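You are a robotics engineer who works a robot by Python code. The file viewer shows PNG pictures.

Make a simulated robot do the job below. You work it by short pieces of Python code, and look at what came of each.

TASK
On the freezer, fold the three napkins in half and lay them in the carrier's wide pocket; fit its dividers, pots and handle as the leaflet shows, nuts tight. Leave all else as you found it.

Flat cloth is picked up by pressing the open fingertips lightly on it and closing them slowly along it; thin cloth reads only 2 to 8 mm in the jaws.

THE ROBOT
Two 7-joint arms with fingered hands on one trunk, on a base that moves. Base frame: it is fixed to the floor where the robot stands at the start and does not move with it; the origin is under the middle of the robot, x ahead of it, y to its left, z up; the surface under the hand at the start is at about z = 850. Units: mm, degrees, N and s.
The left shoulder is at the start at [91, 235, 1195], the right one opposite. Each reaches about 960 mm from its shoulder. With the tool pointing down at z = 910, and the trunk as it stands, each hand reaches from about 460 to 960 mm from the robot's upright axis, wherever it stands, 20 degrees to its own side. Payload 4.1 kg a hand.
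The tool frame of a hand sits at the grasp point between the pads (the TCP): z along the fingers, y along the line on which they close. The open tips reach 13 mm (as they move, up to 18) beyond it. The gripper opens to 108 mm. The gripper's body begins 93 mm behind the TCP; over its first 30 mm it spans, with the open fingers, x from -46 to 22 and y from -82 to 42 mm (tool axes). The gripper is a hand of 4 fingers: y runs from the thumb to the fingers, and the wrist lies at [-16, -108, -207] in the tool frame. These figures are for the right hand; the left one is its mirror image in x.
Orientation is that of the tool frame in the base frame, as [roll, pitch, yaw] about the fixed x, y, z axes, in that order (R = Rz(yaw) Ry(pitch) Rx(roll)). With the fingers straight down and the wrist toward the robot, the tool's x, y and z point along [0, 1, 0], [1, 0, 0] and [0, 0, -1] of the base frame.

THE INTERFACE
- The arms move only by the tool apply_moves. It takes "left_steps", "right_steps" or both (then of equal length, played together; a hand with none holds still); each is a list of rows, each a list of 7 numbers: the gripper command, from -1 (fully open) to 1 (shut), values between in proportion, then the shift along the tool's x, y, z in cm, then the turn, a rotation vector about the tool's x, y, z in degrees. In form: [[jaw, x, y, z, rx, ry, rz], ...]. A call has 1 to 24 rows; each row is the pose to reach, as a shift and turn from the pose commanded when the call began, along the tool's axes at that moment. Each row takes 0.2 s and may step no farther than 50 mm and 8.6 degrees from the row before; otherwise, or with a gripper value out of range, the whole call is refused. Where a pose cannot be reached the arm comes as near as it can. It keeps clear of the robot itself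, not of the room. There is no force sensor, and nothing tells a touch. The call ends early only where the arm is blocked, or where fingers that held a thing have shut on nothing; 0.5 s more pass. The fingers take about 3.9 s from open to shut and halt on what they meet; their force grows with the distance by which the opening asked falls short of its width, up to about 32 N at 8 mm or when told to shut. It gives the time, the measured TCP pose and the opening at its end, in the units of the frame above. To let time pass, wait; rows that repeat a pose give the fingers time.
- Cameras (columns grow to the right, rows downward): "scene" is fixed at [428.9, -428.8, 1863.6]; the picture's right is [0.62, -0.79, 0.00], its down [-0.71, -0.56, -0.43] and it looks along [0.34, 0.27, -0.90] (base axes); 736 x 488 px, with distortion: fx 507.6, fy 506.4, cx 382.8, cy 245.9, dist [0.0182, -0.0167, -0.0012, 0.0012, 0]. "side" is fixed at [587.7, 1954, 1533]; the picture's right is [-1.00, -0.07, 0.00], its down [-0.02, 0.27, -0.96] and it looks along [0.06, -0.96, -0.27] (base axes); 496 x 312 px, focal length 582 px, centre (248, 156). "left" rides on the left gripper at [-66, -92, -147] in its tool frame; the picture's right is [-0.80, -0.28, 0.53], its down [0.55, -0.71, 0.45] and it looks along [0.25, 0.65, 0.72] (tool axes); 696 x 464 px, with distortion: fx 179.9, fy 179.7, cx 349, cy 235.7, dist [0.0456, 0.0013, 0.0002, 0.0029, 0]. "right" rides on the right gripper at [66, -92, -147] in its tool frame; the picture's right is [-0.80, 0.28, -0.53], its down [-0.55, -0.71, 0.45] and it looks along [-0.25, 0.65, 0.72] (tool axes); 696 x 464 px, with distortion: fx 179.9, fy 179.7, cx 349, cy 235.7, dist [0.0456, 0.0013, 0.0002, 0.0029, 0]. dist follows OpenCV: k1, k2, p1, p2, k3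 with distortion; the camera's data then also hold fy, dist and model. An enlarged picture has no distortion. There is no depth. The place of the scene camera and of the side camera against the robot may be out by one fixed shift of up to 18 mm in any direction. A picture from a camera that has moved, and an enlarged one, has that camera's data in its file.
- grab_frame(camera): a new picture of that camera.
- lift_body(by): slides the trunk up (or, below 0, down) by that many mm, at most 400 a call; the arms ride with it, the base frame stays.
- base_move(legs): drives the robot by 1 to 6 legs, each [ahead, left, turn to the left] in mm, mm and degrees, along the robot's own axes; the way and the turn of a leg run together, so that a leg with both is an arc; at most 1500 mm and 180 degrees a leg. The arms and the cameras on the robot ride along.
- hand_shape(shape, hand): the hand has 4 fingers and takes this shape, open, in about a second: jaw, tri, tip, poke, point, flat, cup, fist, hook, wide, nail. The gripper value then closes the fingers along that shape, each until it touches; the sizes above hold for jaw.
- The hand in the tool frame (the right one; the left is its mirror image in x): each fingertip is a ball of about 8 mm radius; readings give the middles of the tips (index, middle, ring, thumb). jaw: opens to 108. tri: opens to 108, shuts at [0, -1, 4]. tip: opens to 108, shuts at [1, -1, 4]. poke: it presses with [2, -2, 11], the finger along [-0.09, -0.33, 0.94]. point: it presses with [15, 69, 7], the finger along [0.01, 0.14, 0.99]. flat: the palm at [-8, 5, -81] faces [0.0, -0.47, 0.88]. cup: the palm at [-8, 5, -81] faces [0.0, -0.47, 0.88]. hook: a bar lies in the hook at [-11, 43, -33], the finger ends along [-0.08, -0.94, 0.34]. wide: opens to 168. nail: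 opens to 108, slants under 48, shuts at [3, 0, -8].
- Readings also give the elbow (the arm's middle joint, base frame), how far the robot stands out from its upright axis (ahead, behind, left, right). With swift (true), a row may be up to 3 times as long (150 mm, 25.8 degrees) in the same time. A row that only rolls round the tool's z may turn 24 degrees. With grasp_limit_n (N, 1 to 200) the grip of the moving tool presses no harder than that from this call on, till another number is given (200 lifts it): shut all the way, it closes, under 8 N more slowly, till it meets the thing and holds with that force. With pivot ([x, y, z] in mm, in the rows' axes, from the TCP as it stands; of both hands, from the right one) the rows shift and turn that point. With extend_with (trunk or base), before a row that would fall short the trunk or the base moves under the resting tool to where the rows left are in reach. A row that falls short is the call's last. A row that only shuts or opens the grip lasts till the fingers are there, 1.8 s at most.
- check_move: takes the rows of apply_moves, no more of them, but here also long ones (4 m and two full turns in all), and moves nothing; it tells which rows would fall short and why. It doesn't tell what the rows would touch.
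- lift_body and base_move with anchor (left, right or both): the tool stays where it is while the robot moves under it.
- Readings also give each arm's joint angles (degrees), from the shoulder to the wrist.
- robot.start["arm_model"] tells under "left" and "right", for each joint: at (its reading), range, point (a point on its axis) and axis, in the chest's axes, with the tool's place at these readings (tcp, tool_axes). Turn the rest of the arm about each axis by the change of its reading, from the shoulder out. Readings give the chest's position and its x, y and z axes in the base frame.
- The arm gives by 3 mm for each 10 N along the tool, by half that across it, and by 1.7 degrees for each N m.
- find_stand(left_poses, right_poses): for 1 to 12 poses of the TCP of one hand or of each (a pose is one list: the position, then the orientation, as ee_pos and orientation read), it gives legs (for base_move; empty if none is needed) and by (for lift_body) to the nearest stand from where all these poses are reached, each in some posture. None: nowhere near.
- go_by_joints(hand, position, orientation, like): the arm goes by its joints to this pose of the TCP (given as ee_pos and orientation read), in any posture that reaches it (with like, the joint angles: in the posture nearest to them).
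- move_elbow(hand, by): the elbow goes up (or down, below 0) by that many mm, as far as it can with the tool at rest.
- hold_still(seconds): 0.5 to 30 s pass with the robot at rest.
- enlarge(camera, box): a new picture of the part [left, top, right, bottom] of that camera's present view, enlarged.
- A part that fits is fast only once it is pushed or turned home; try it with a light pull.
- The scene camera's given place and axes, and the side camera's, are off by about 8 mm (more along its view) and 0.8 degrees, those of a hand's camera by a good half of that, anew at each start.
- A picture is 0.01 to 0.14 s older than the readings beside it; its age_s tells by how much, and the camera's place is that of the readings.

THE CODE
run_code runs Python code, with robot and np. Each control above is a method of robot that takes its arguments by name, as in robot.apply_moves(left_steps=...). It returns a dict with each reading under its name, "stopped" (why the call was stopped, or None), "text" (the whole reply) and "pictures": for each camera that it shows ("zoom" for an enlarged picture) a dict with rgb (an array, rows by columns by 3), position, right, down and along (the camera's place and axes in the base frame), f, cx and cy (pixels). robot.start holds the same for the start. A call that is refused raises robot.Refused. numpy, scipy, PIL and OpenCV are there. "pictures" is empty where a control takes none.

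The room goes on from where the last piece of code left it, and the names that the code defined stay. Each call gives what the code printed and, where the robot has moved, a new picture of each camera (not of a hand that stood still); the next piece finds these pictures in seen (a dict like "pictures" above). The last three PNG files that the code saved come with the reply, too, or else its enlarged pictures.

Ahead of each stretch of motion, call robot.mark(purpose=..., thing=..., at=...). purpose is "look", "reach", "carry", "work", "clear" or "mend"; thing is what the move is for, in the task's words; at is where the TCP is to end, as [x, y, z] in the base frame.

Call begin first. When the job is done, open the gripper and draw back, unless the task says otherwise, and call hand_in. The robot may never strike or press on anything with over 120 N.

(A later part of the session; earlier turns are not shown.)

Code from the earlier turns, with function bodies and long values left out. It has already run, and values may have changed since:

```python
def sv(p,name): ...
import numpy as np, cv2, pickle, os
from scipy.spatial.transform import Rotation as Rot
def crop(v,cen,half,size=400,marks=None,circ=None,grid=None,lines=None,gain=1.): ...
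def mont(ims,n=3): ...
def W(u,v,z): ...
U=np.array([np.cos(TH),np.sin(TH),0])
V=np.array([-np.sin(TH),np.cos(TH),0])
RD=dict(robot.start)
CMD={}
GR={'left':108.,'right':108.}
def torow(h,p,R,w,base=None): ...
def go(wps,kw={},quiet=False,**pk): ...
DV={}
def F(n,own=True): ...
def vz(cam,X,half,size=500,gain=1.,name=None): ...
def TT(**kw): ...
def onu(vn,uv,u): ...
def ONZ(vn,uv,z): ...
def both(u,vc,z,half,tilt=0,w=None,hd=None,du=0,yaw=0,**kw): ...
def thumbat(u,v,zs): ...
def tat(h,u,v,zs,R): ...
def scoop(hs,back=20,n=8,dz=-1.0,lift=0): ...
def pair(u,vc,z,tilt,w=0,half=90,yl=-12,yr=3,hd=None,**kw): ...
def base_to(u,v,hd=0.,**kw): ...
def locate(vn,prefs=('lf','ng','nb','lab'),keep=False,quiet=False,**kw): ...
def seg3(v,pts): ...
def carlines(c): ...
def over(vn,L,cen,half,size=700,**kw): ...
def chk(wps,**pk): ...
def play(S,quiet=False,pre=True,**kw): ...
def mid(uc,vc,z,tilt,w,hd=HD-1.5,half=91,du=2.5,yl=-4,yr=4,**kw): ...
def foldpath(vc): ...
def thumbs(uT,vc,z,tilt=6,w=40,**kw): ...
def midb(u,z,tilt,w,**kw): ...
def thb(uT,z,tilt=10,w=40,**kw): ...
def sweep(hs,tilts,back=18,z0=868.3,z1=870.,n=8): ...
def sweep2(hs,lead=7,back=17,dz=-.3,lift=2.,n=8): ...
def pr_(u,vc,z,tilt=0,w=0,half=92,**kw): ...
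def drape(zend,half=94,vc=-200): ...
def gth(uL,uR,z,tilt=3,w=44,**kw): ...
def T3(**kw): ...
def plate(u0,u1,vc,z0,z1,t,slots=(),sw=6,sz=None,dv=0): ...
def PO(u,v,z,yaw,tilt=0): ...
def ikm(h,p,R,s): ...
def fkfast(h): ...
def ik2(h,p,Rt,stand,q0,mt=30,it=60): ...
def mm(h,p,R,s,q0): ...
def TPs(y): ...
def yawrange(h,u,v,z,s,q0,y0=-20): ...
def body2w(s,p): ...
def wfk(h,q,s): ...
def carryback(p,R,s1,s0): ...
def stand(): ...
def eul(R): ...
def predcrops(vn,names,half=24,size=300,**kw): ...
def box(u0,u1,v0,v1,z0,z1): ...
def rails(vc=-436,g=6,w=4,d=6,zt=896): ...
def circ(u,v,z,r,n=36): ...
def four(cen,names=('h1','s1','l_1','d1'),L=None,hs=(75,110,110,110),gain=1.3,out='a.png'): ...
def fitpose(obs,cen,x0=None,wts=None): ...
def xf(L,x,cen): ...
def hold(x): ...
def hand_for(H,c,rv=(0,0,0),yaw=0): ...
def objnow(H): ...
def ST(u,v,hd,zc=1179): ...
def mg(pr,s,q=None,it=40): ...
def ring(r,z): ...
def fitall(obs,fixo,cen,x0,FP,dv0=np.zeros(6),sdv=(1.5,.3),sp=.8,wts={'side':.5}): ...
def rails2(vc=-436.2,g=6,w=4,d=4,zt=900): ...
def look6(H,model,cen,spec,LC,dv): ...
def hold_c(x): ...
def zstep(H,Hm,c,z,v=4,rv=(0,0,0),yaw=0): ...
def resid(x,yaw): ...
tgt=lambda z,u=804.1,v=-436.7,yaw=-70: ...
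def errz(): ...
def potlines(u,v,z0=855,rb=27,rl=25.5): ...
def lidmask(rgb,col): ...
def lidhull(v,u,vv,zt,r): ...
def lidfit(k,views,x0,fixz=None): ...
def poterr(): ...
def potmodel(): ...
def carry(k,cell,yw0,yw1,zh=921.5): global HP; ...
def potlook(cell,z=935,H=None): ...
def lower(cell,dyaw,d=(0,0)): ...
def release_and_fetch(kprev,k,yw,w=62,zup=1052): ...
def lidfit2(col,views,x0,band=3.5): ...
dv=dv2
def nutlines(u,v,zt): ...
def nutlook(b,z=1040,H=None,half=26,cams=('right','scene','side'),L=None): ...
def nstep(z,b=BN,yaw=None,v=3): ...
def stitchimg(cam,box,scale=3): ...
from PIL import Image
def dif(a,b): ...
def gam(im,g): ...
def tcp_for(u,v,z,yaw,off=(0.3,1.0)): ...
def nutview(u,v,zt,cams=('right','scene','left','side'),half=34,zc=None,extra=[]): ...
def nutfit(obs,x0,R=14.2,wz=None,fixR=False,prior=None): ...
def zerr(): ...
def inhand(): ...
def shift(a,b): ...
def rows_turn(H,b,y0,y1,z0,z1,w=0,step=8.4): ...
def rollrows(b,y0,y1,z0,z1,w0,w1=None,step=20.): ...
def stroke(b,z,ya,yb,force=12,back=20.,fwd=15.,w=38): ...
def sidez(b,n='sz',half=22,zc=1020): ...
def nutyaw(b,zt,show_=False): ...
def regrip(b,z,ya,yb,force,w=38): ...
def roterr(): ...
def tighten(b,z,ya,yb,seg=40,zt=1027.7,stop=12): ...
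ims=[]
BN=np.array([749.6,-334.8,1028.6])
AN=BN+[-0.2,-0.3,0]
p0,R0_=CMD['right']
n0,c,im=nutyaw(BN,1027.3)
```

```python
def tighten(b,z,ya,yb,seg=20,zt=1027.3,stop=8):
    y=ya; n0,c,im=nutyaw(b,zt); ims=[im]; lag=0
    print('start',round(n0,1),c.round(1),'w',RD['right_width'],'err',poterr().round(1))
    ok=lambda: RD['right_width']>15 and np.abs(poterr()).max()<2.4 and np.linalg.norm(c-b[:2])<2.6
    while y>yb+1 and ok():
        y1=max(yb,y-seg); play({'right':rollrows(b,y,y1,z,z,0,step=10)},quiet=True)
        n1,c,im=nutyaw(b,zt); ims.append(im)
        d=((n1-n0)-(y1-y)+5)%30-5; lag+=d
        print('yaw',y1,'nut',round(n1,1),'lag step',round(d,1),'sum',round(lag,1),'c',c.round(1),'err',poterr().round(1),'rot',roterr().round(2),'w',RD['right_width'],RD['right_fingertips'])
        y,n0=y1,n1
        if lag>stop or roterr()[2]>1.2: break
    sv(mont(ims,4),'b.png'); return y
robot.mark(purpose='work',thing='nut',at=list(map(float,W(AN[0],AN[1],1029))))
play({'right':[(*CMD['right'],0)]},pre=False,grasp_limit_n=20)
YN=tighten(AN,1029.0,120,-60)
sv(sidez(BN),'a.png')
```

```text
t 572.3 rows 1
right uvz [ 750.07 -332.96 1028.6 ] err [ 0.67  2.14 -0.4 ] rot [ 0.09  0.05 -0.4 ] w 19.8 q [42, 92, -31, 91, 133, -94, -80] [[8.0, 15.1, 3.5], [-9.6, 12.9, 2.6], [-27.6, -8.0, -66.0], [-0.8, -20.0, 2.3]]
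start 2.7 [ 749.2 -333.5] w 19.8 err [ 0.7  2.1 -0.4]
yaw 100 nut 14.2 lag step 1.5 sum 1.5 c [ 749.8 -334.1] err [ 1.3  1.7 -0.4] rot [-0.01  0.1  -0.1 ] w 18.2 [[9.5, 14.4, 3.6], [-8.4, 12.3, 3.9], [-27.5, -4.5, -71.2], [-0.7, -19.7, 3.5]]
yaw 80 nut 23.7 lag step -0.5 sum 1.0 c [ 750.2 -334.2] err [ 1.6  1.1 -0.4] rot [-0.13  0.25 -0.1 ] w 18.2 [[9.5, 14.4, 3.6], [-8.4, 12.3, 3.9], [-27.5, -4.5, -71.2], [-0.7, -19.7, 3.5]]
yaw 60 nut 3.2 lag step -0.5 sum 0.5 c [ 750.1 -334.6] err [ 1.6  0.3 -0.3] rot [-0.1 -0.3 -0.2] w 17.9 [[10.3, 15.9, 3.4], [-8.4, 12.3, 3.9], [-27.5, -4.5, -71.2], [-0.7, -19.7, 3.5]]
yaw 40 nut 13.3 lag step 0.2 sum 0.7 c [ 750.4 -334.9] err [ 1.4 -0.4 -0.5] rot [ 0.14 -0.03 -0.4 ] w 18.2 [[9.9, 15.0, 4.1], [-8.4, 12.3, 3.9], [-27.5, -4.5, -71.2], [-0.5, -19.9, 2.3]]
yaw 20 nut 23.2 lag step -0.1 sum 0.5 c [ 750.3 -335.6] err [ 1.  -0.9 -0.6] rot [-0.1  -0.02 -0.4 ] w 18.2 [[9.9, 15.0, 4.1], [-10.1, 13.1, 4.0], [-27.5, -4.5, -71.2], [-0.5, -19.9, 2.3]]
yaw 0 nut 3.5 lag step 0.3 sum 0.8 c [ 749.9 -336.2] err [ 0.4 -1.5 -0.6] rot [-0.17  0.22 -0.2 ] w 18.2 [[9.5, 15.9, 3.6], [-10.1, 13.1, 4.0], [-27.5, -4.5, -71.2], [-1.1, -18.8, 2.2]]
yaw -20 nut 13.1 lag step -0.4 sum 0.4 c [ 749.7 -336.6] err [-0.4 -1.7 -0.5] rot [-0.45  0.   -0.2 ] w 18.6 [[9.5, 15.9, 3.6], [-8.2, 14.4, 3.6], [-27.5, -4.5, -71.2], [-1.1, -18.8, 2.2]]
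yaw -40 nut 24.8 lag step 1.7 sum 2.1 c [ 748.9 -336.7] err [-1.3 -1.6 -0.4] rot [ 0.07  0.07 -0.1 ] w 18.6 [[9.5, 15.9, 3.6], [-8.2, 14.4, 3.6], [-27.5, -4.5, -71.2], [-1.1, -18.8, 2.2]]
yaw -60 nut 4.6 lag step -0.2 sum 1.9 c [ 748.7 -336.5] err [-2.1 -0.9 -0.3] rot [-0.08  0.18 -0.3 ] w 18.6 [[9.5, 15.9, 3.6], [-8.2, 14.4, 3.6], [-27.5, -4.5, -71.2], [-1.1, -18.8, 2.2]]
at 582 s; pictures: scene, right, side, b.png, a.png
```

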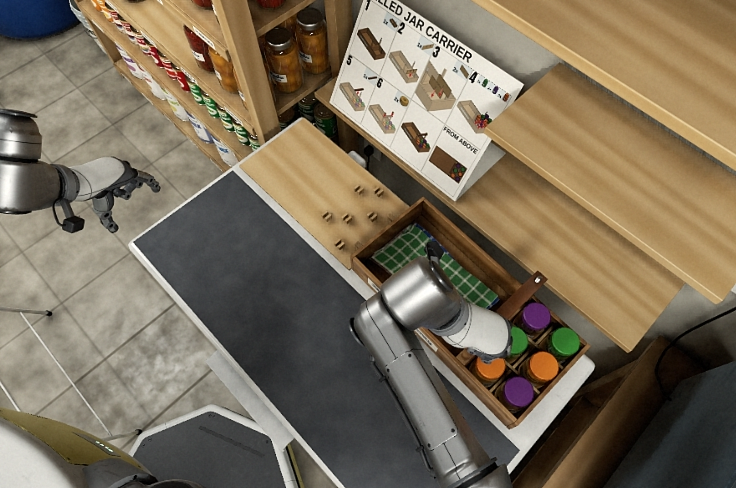

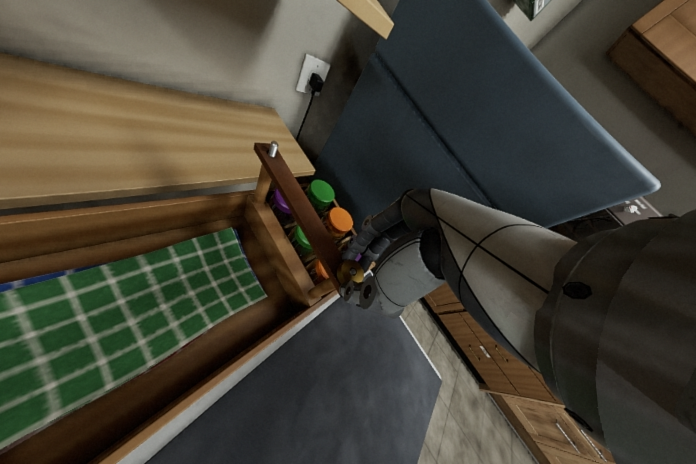

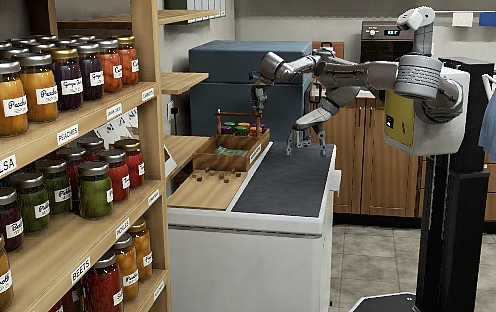

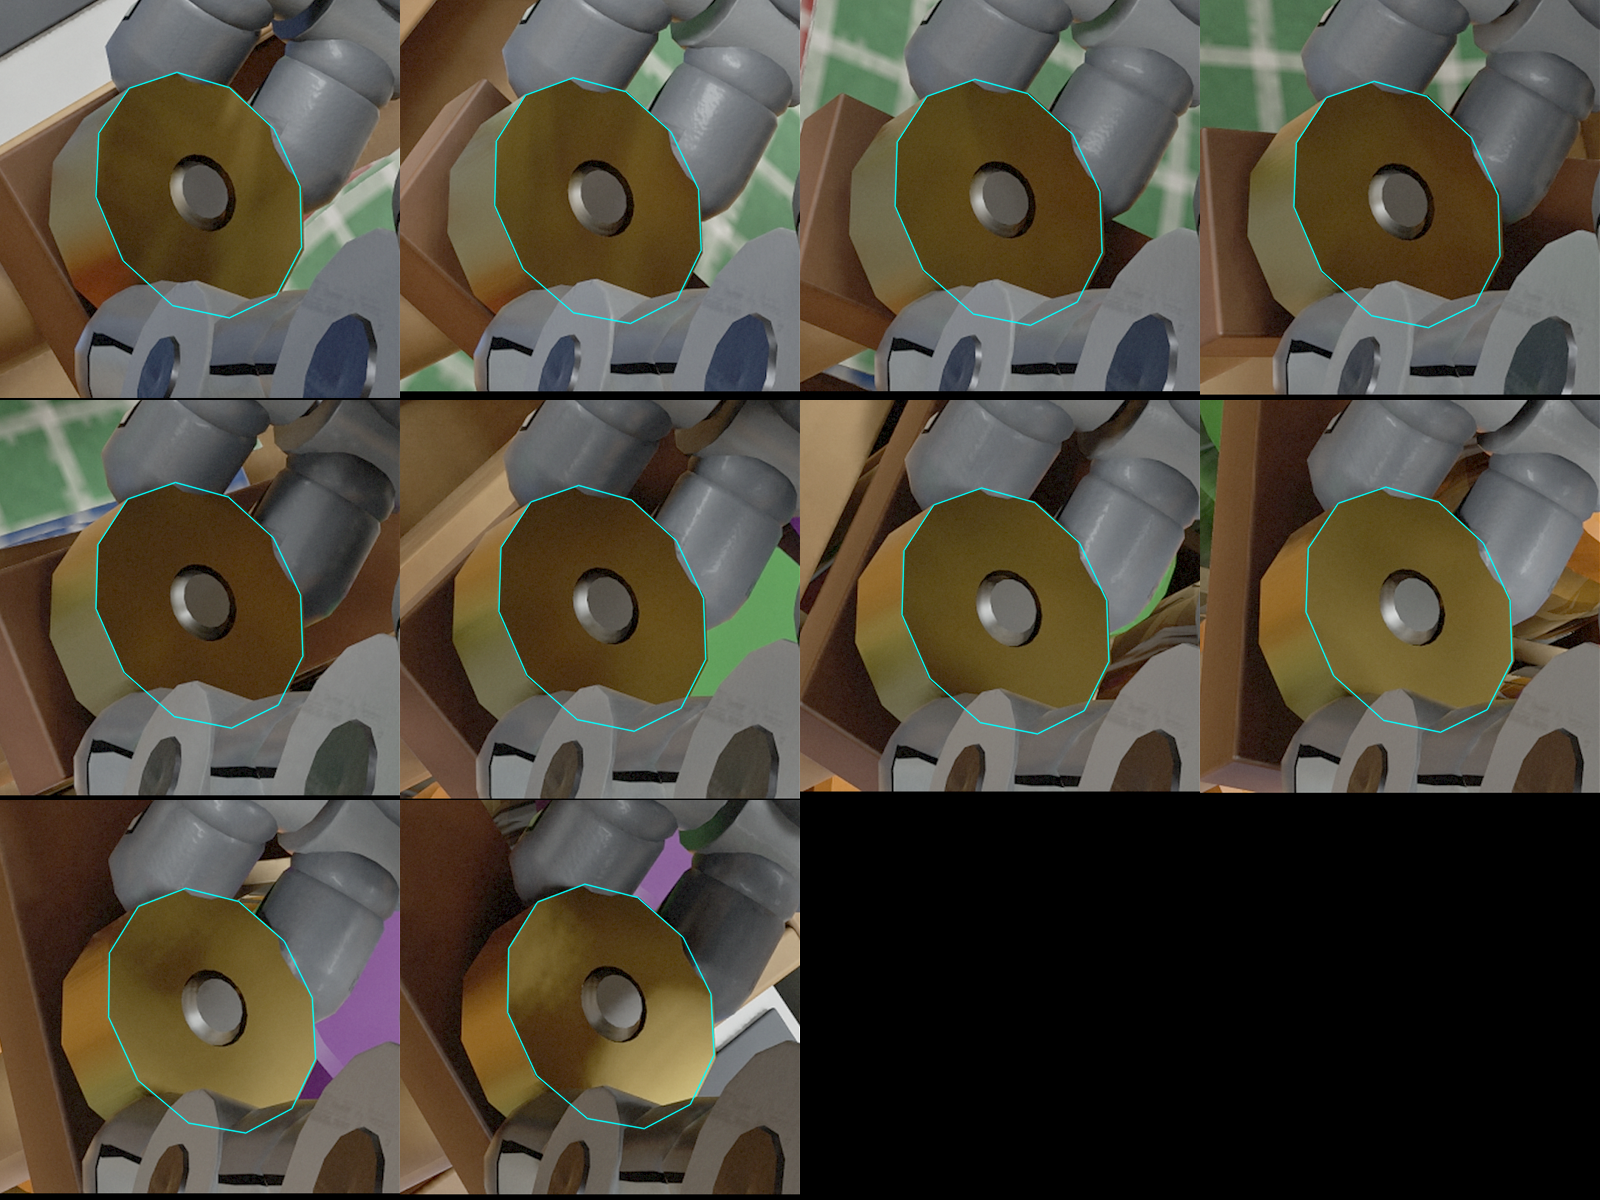

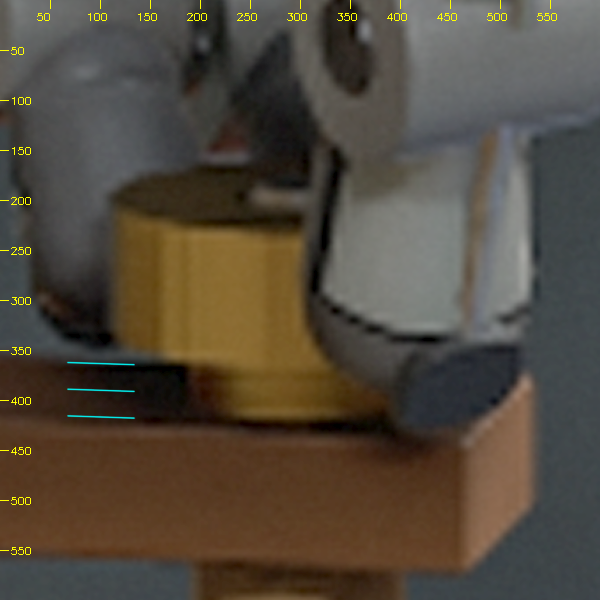

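```python
import os,glob,json
fs=sorted(glob.glob('*_zoom.png'),key=lambda s:int(s.split('_')[0]))[-34:]
for f_ in fs:
    im=Image.open(f_); print(f_,im.size,{k:str(v)[:150] for k,v in im.info.items()})
```

```text
at 582 s; pictures: none, as the robot has not moved
```

```python
print(os.getcwd()); fs=sorted(os.listdir('.')); print(len(fs),fs[:10],fs[-10:])
r_=robot.enlarge(camera='right',box=[330,250,372,292]); print(r_['text'][:600]); print({k:(v if k!='rgb' else v.shape) for k,v in r_['pictures']['zoom'].items()})
```

```text
/workdir/runs/start0
15 ['.link', '.mark', '.new', '.shown', 'a.png', 'b.png', 'c.png', 'l0.png', 'n1.png', 'now.json'] ['b.png', 'c.png', 'l0.png', 'n1.png', 'now.json', 'pics', 'printed.txt', 'r0.png', 'sc0.png', 'sd0.png']
11.00 times; it has an f, cx and cy of its own
{'position': array([ 727.4, -310.3, 1175.7]), 'right': array([-0.62, -0.57,  0.54]), 'down': array([-0.78,  0.43, -0.45]), 'along': array([ 0.02, -0.7 , -0.72]), 'f': 1979.4, 'cx': 325.9, 'cy': -157.3, 'age_s': 0.122, 'rgb': (460, 696, 3)}
at 582 s; pictures: 1884_zoom.png
```

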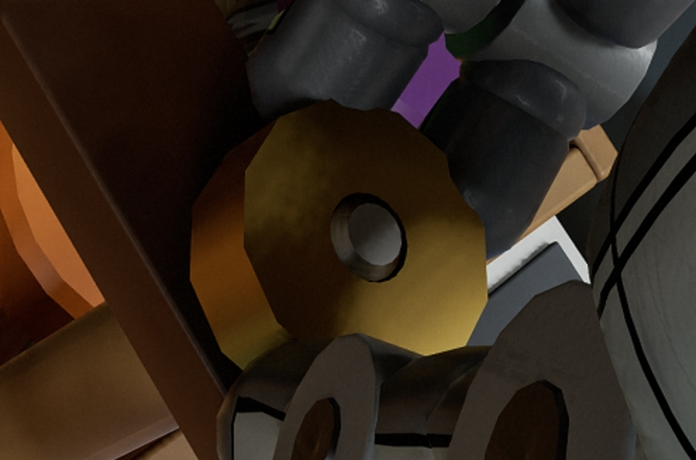

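```python
fs=sorted(glob.glob('pics/*_zoom.png'),key=lambda s:int(os.path.basename(s).split('_')[0]))[-46:]
ims=[]
for f_ in fs:
    a=np.array(Image.open(f_).convert('RGB')); t=cv2.resize(gam(a,1.6),(232,153)); cv2.putText(t,os.path.basename(f_)[:4],(3,14),0,.5,(255,255,0),1); ims.append(t)
sv(mont(ims,7),'a.png')
```

```text
at 582 s; pictures: a.png
```

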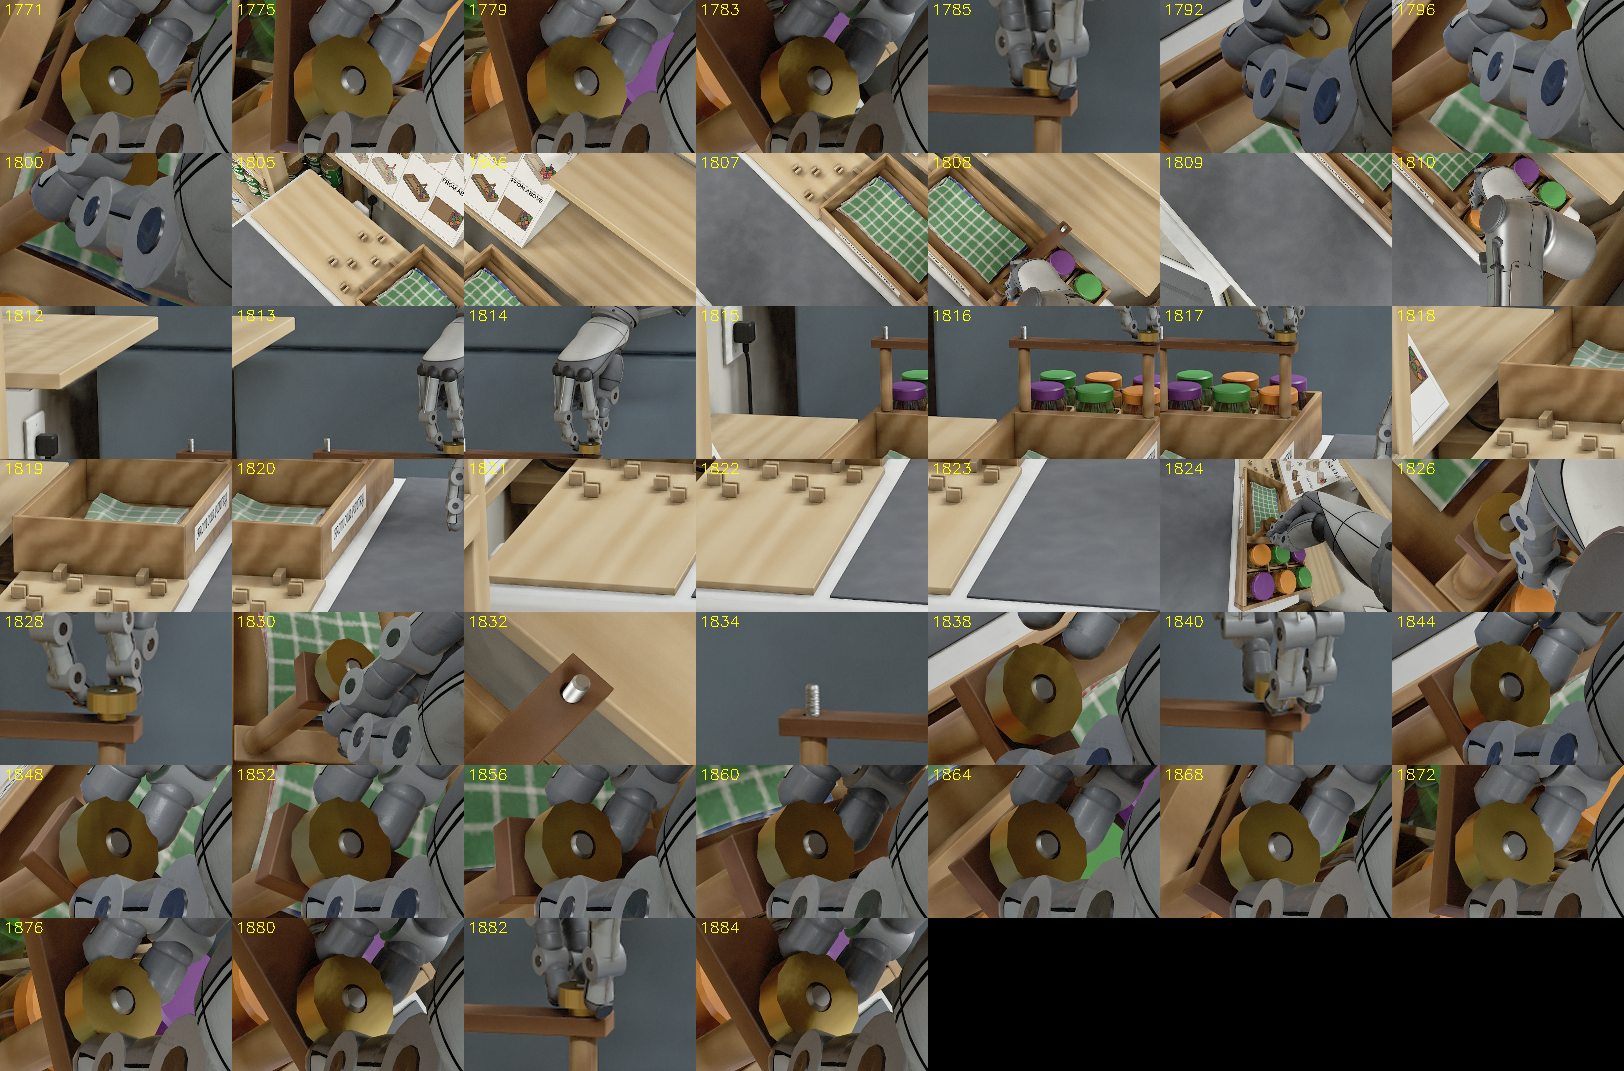

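```python
allz=sorted([int(os.path.basename(s).split('_')[0]) for s in glob.glob('pics/*_zoom.png')])
pre=[n for n in allz if 1740<=n<=1783]; print(pre)
post=[1838,1844,1848,1852,1856,1860,1864,1868,1872,1876,1880]
def tipcrop(n):
    a=np.array(Image.open('pics/%d_zoom.png'%n).convert('RGB')); t=crop(dict(rgb=a),(358,238),70,300,gain=2.0); cv2.putText(t,str(n),(3,14),0,.5,(255,255,0),1); return t
sv(np.vstack([mont([tipcrop(n) for n in pre[-10:]],5),mont([tipcrop(n) for n in post[1:]],5)]),'a.png')
ims=[]
for n in (1785,1828,1882):
    a=np.array(Image.open('pics/%d_zoom.png'%n).convert('RGB')); ims.append(crop(dict(rgb=a),(245,156),45,630,gain=1.5,grid=10))
sv(mont(ims,3),'b.png')
```

```text
[1740, 1747, 1751, 1755, 1759, 1763, 1767, 1771, 1775, 1779, 1783]
at 582 s; pictures: a.png, b.png
```

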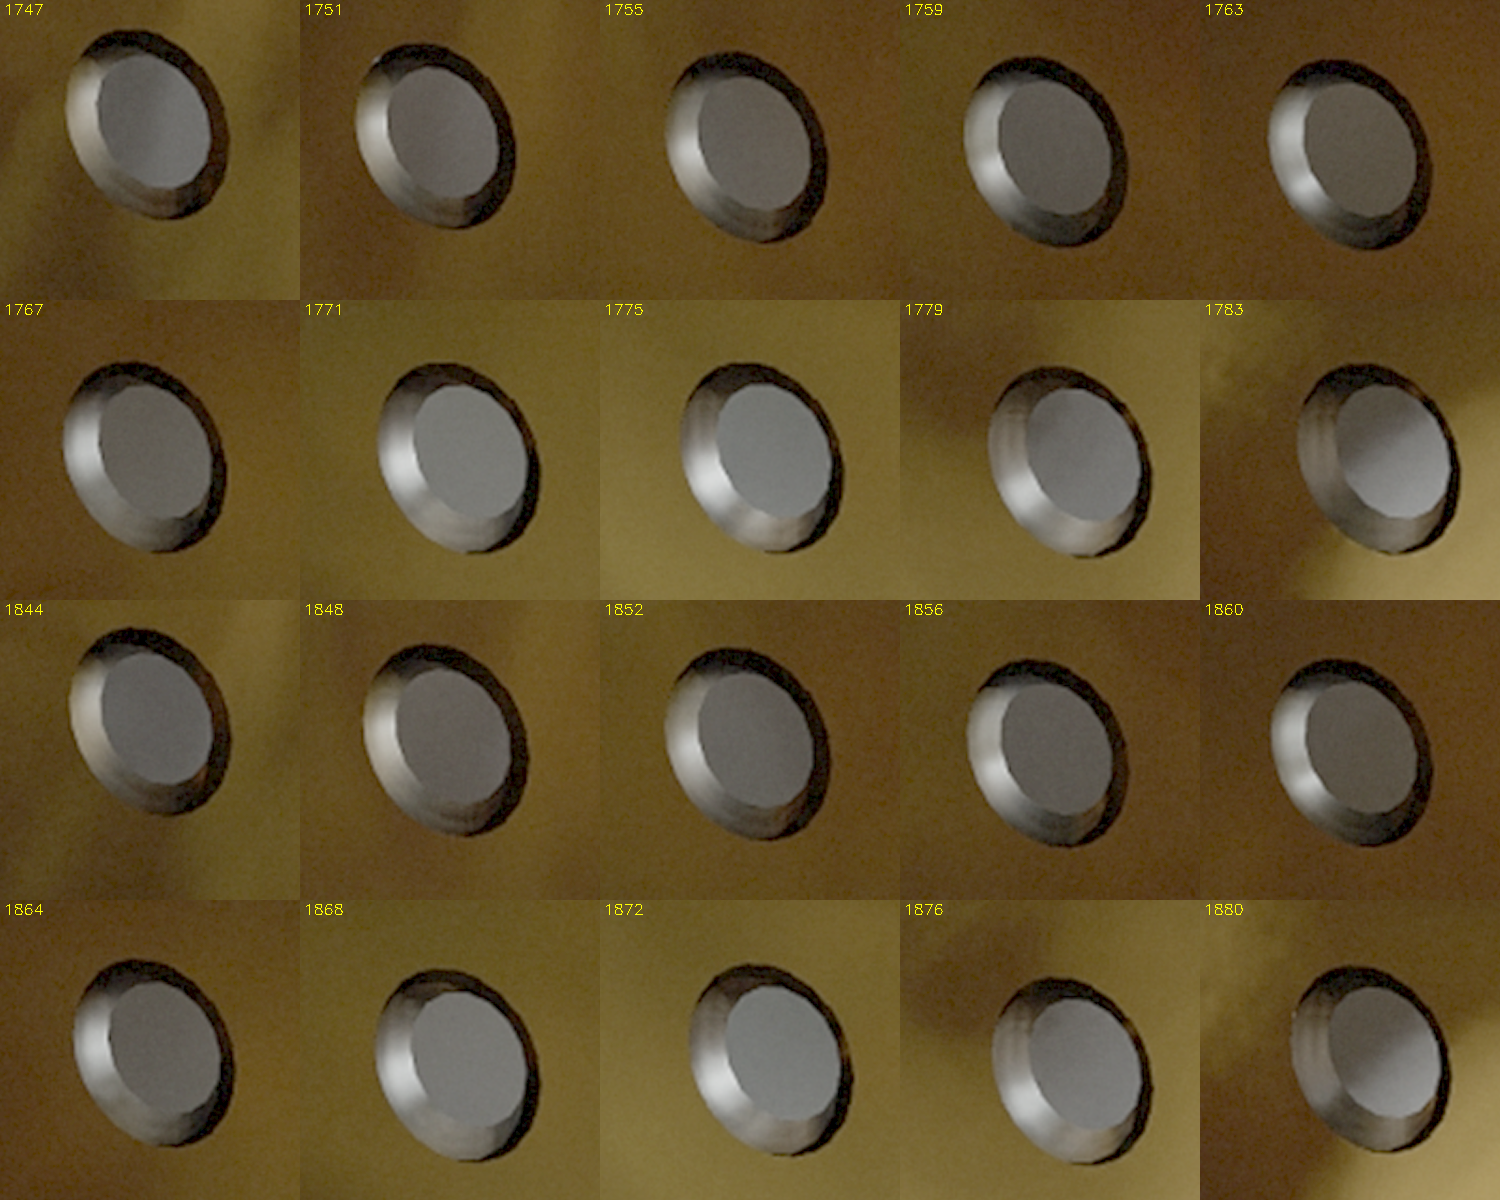

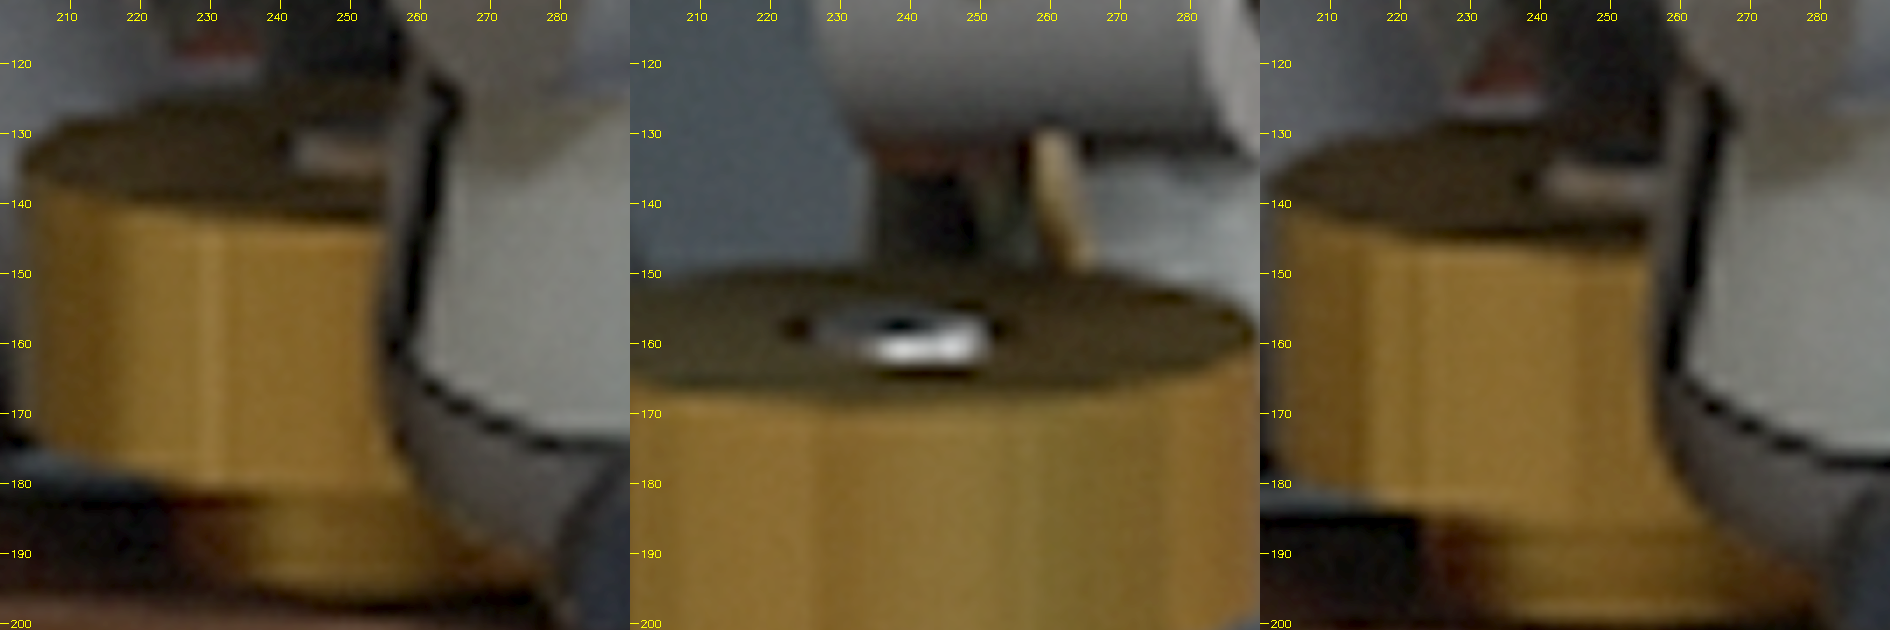

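```python
a0=inhand(); s0_=sidez(BN)
r=play({'right':[(*CMD['right'],38)]},pre=False)
n0,c,im=nutyaw(BN,1027.3); print(n0,c,poterr(),roterr())
a1=inhand()
sv(np.hstack([gam(a0,1.7),gam(a1,1.7)]),'a.png'); sv(np.hstack([s0_,sidez(BN)]),'b.png')
```

```text
t 584.5 rows 1
right uvz [ 749.57 -333.02 1029.1 ] err [0.17 2.08 0.1 ] rot [ 0.04  0.14 -0.2 ] w 38.8 q [43, 91, -38, 130, 67, -113, 128] [[8.8, 25.8, 4.5], [-9.3, 27.5, 4.0], [-27.2, -8.1, -60.1], [-2.1, -26.5, 3.4]]
8.656650509763676 [ 748.42 -336.77] [0.17 2.08 0.1 ] [ 0.05  0.13 -0.2 ]
at 585 s; pictures: scene, right, side, a.png, b.png
```

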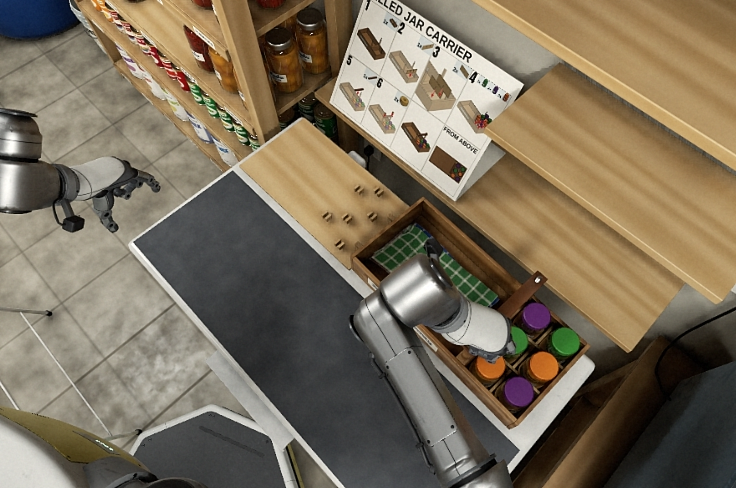

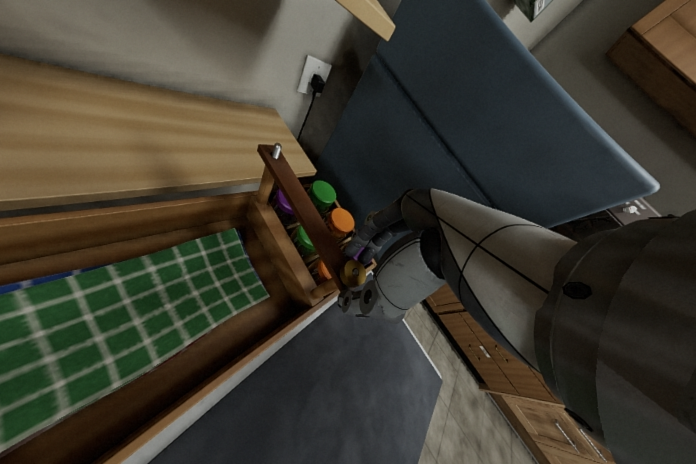

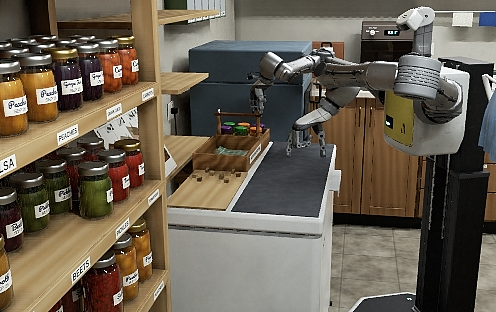

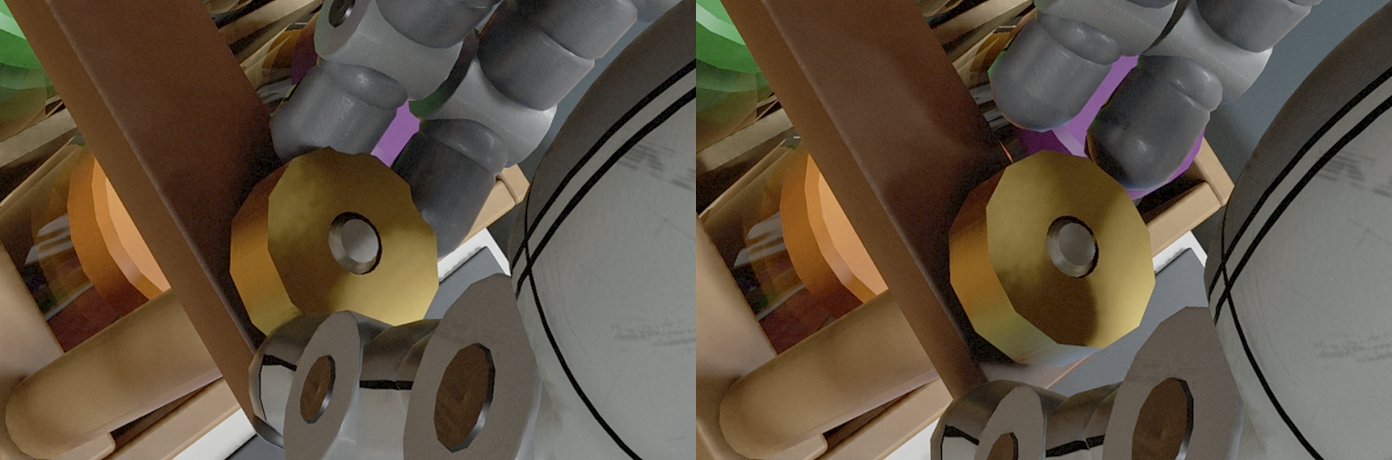

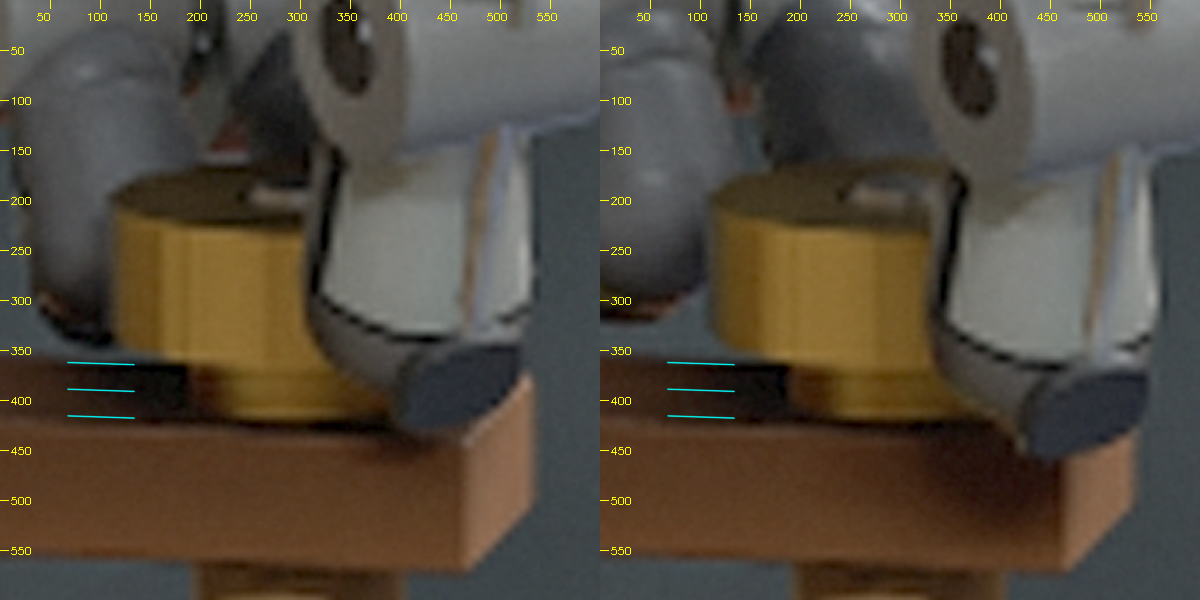

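```python
CMD['right']=(CMD['right'][0]+0.5*U+1.75*V+[0,0,-0.1],Rot.from_euler('z',-0.3,degrees=True).as_matrix()@CMD['right'][1])
AN=np.array([748.9,-335.3,1028.6])
def rollback(b,z,ya,yb,w=38,up=4.):
    S=[(*PO(b[0],b[1],z+up,yb+2),w),(*PO(b[0],b[1],z+up,yb+9),w)]+rollrows(b,yb+9,ya-5,z+up,z+up,w,step=19)[:-1]+[(*PO(b[0],b[1],z+up,ya-5),w),(*PO(b[0],b[1],z,ya),w)]
    play({'right':S},quiet=True)
rollback(AN,1028.8,120,-60)
n0,c,im=nutyaw(AN,1027.5); print(n0,c,poterr(),roterr(),RD['right_width'])
assert np.linalg.norm(c-AN[:2])<2.2 and np.abs(poterr()).max()<1.5
play({'right':[(*CMD['right'],0)]},pre=False,grasp_limit_n=20)
YN=tighten(AN,1028.8,120,-60,zt=1027.4)
sv(sidez(BN),'a.png')
```

```text
NOT PLAYED (13 rows): right hand would fall short: row 13 (row 13: joint 3, 7 at its end (1 is at the shoulder); short by 2.0 mm and 119.0 degrees; another posture of the arm reaches the last pose; with extend_with the robot looks for a place from which the rows are in reach)
Traceback (most recent call last):
  File "code207", line 7, in <module>
    rollback(AN,1028.8,120,-60)
    ~~~~~~~~^^^^^^^^^^^^^^^^^^^
  File "code207", line 6, in rollback
    play({'right':S},quiet=True)
    ~~~~^^^^^^^^^^^^^^^^^^^^^^^^
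  File "code51", line 8, in play
    print('NOT PLAYED (%d rows):'%n,'\n'.join(l for l in t.split('\n') if 'fingertips at' not in l)); raise RuntimeError('reach')
                                                                                                      ^^^^^^^^^^^^^^^^^^^^^^^^^^^
RuntimeError: reach
at 585 s; pictures: scene, side
```

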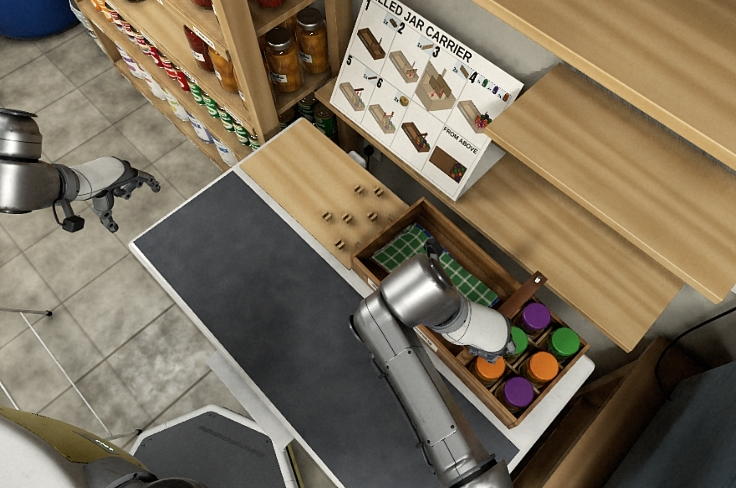

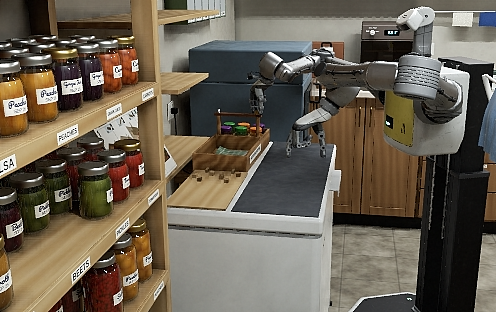

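```python
_torow=torow
def torow(h,p,R,w,base=None):
    r=_torow(h,p,R,w,base); assert np.linalg.norm(r[4:])<177.5,'turn too near 180 in one call'; return r
rollback(AN,1028.8,112,-60)
n0,c,im=nutyaw(AN,1027.5); print(RD['t'],n0,c,poterr(),roterr(),RD['right_width'])
assert np.linalg.norm(c-AN[:2])<2.2 and np.abs(poterr()).max()<1.5
play({'right':[(*CMD['right'],0)]},pre=False,grasp_limit_n=20)
YN=tighten(AN,1028.8,112,-60,zt=1027.4)
sv(sidez(BN),'a.png')
```

```text
587.6 8.70480020515048 [ 749.27 -333.2 ] [-0.29 -0.65  0.4 ] [ 0.04 -0.51  0.2 ] 38.8
t 589.1 rows 1
right uvz [ 749.04 -336.2  1028.4 ] err [ 0.14 -0.9  -0.4 ] rot [ 0.02 -0.32  0.1 ] w 19.4 q [47, 97, -41, 93, 136, -85, -78] [[9.3, 17.5, 3.8], [-9.2, 17.6, 3.9], [-26.7, -7.4, -64.8], [-1.1, -18.2, 2.8]]
start 8.2 [ 749.7 -333.8] w 19.4 err [ 0.1 -0.9 -0.4]
yaw 92 nut 19.9 lag step 1.8 sum 1.8 c [ 749.8 -334.2] err [-0.4 -1.  -0.4] rot [-0.09  0.11  0.4 ] w 19.4 [[9.3, 17.5, 3.8], [-9.6, 17.9, 4.1], [-27.4, -5.0, -71.1], [-1.1, -18.2, 2.8]]
yaw 72 nut 0.7 lag step 0.8 sum 2.6 c [ 749.9 -334.4] err [-0.7 -0.6 -0.2] rot [-0.13 -0.05  0.3 ] w 18.6 [[9.3, 17.5, 3.8], [-9.7, 16.7, 4.2], [-27.4, -5.0, -71.1], [-1.1, -18.5, 3.1]]
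yaw 52 nut 15.2 lag step 4.4 sum 7.0 c [ 749.9 -335.1] err [-1.  -0.  -0.3] rot [-0.07  0.21  0.2 ] w 18.6 [[9.8, 16.3, 3.7], [-9.7, 16.7, 4.2], [-27.4, -5.0, -71.1], [-1.1, -18.5, 3.1]]
yaw 32 nut 27.1 lag step 2.0 sum 9.0 c [ 750.  -335.2] err [-1.3  1.3 -0.5] rot [0.14 0.18 0.5 ] w 17.9 [[7.9, 15.5, 4.8], [-10.0, 16.9, 4.5], [-27.4, -5.0, -71.1], [-0.9, -17.8, 2.8]]
at 594 s; pictures: scene, right, side, b.png, a.png
```

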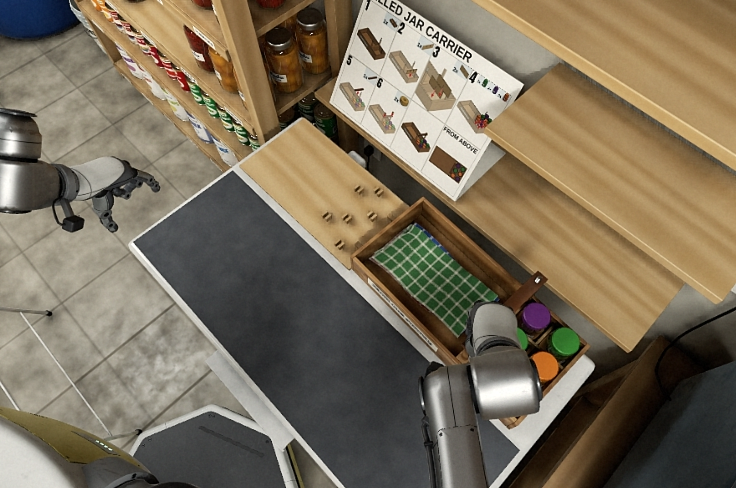

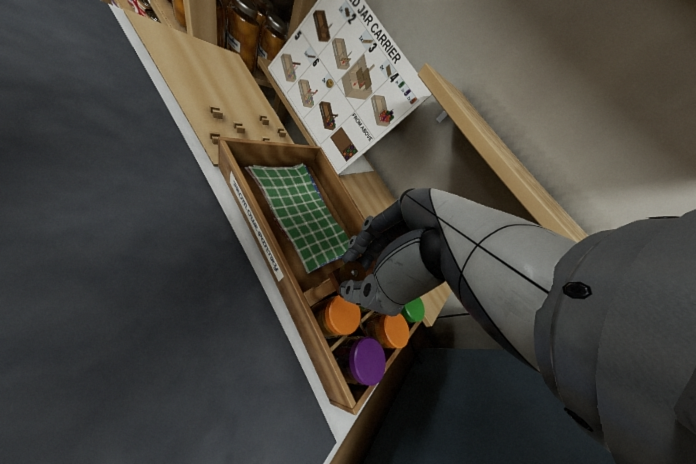

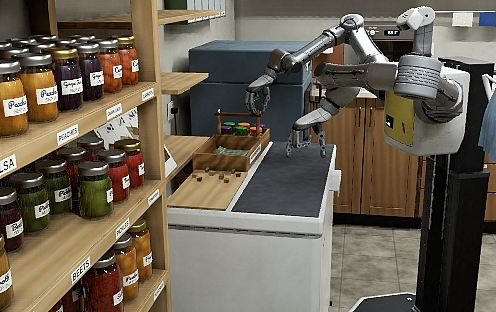

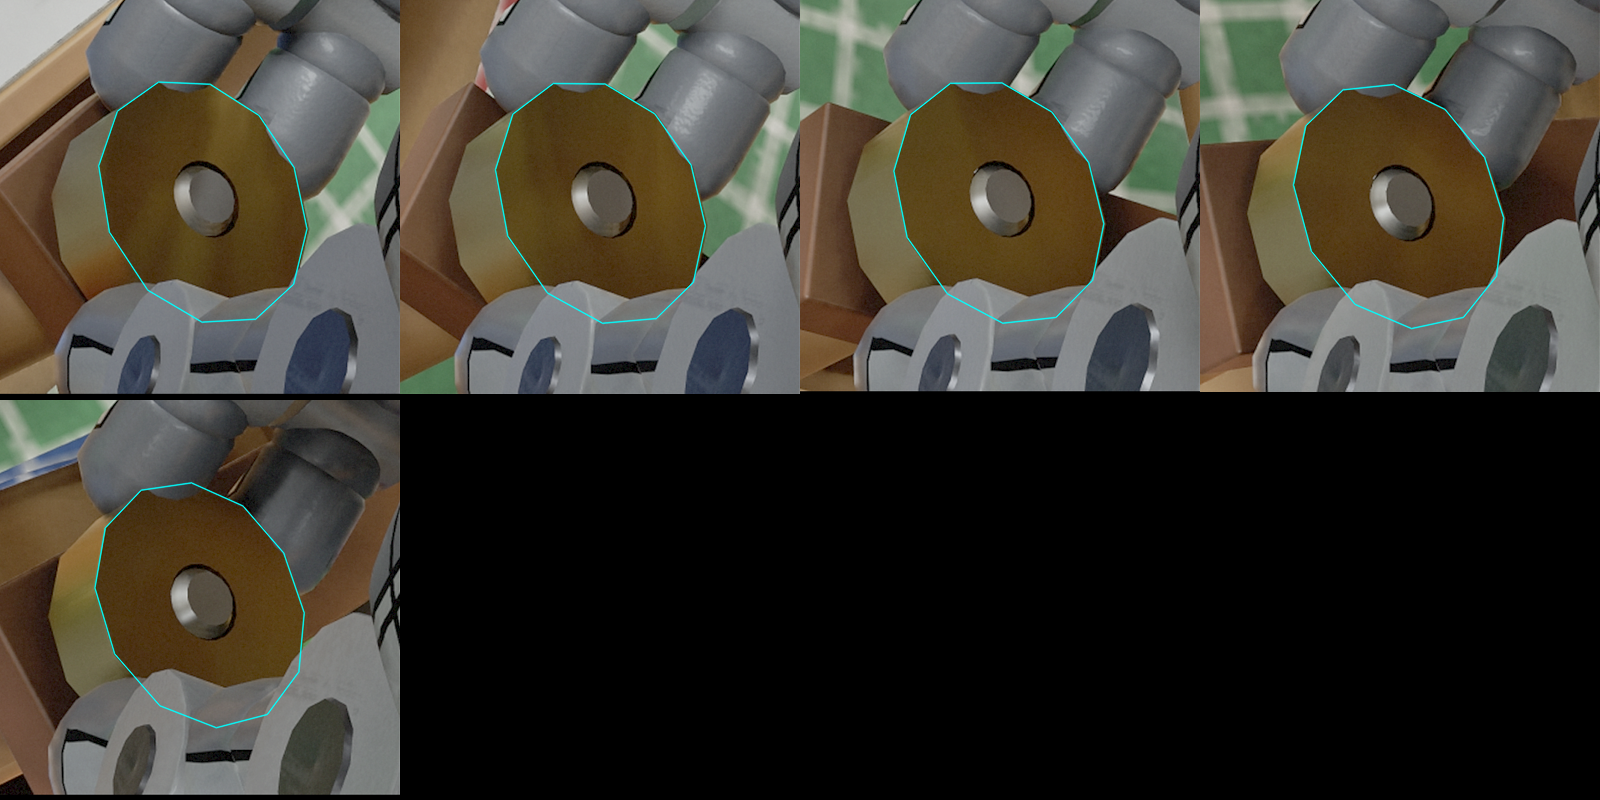

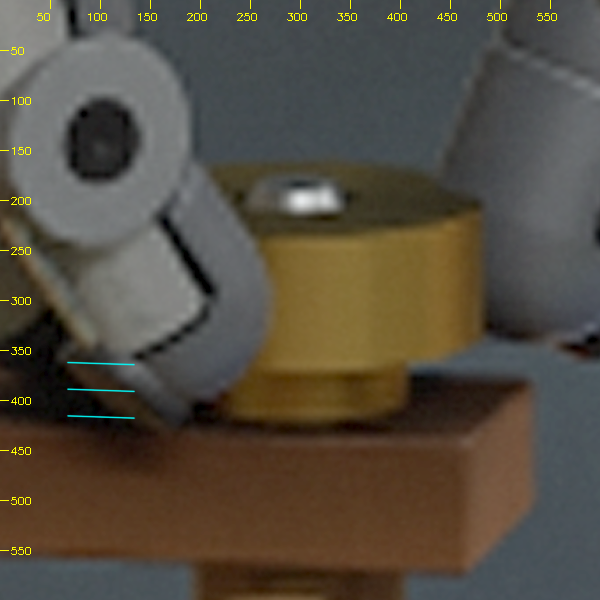

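```python
def tighten2(b,z,ya,yb,seg=12,zt=1027.3,frac=.6,need=1):
    y=ya; n0,c,im=nutyaw(b,zt); ims=[im]; tot=0; hits=0
    ok=lambda: RD['right_width']>14 and np.abs(poterr()).max()<3 and np.linalg.norm(c-b[:2])<2.6 and roterr()[2]<2
    while y>yb+1 and ok():
        y1=max(yb,y-seg); play({'right':[(*PO(b[0],b[1],z,y+(y1-y)*t),0) for t in(.5,1)]},quiet=True,pre=False)
        n1,c,im=nutyaw(b,zt); ims.append(im)
        d=((n0-n1)+8)%30-8; tot+=d
        print('yaw',y1,'nut',round(n1,1),'turned',round(d,1),'sum',round(tot,1),'c',c.round(1),'err',poterr().round(1),'rot',roterr().round(2),'w',RD['right_width'],RD['right_fingertips'])
        hits+= d<(1-frac)*(y-y1); y,n0=y1,n1
        if hits>=need: break
    sv(mont(ims,4),'b.png'); return y
YN=tighten2(AN,1028.8,YN,-28)
sv(sidez(BN),'a.png')
```

```text
yaw 20 nut 19.3 turned 7.9 sum 7.9 c [ 749.8 -335.5] err [-1.   1.7 -0.4] rot [0.17 0.14 0.4 ] w 18.2 [[7.9, 15.5, 4.8], [-9.8, 16.5, 5.1], [-27.4, -5.0, -71.1], [-0.9, -17.8, 2.8]]
yaw 8 nut 12.0 turned 7.3 sum 15.2 c [ 750.1 -335.6] err [-0.7  2.  -0.3] rot [ 0.3  -0.09  0.8 ] w 17.9 [[9.5, 14.6, 3.5], [-9.6, 18.4, 4.5], [-27.4, -5.0, -71.1], [-0.9, -17.8, 2.8]]
yaw -4 nut 9.1 turned 2.9 sum 18.1 c [ 749.8 -336.1] err [-0.8  1.9 -0.2] rot [ 0.2  -0.04  0.7 ] w 17.1 [[9.5, 14.6, 3.5], [-9.6, 18.4, 4.5], [-27.4, -5.0, -71.1], [-0.3, -18.9, 2.9]]
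at 596 s; pictures: scene, right, side, b.png, a.png
```

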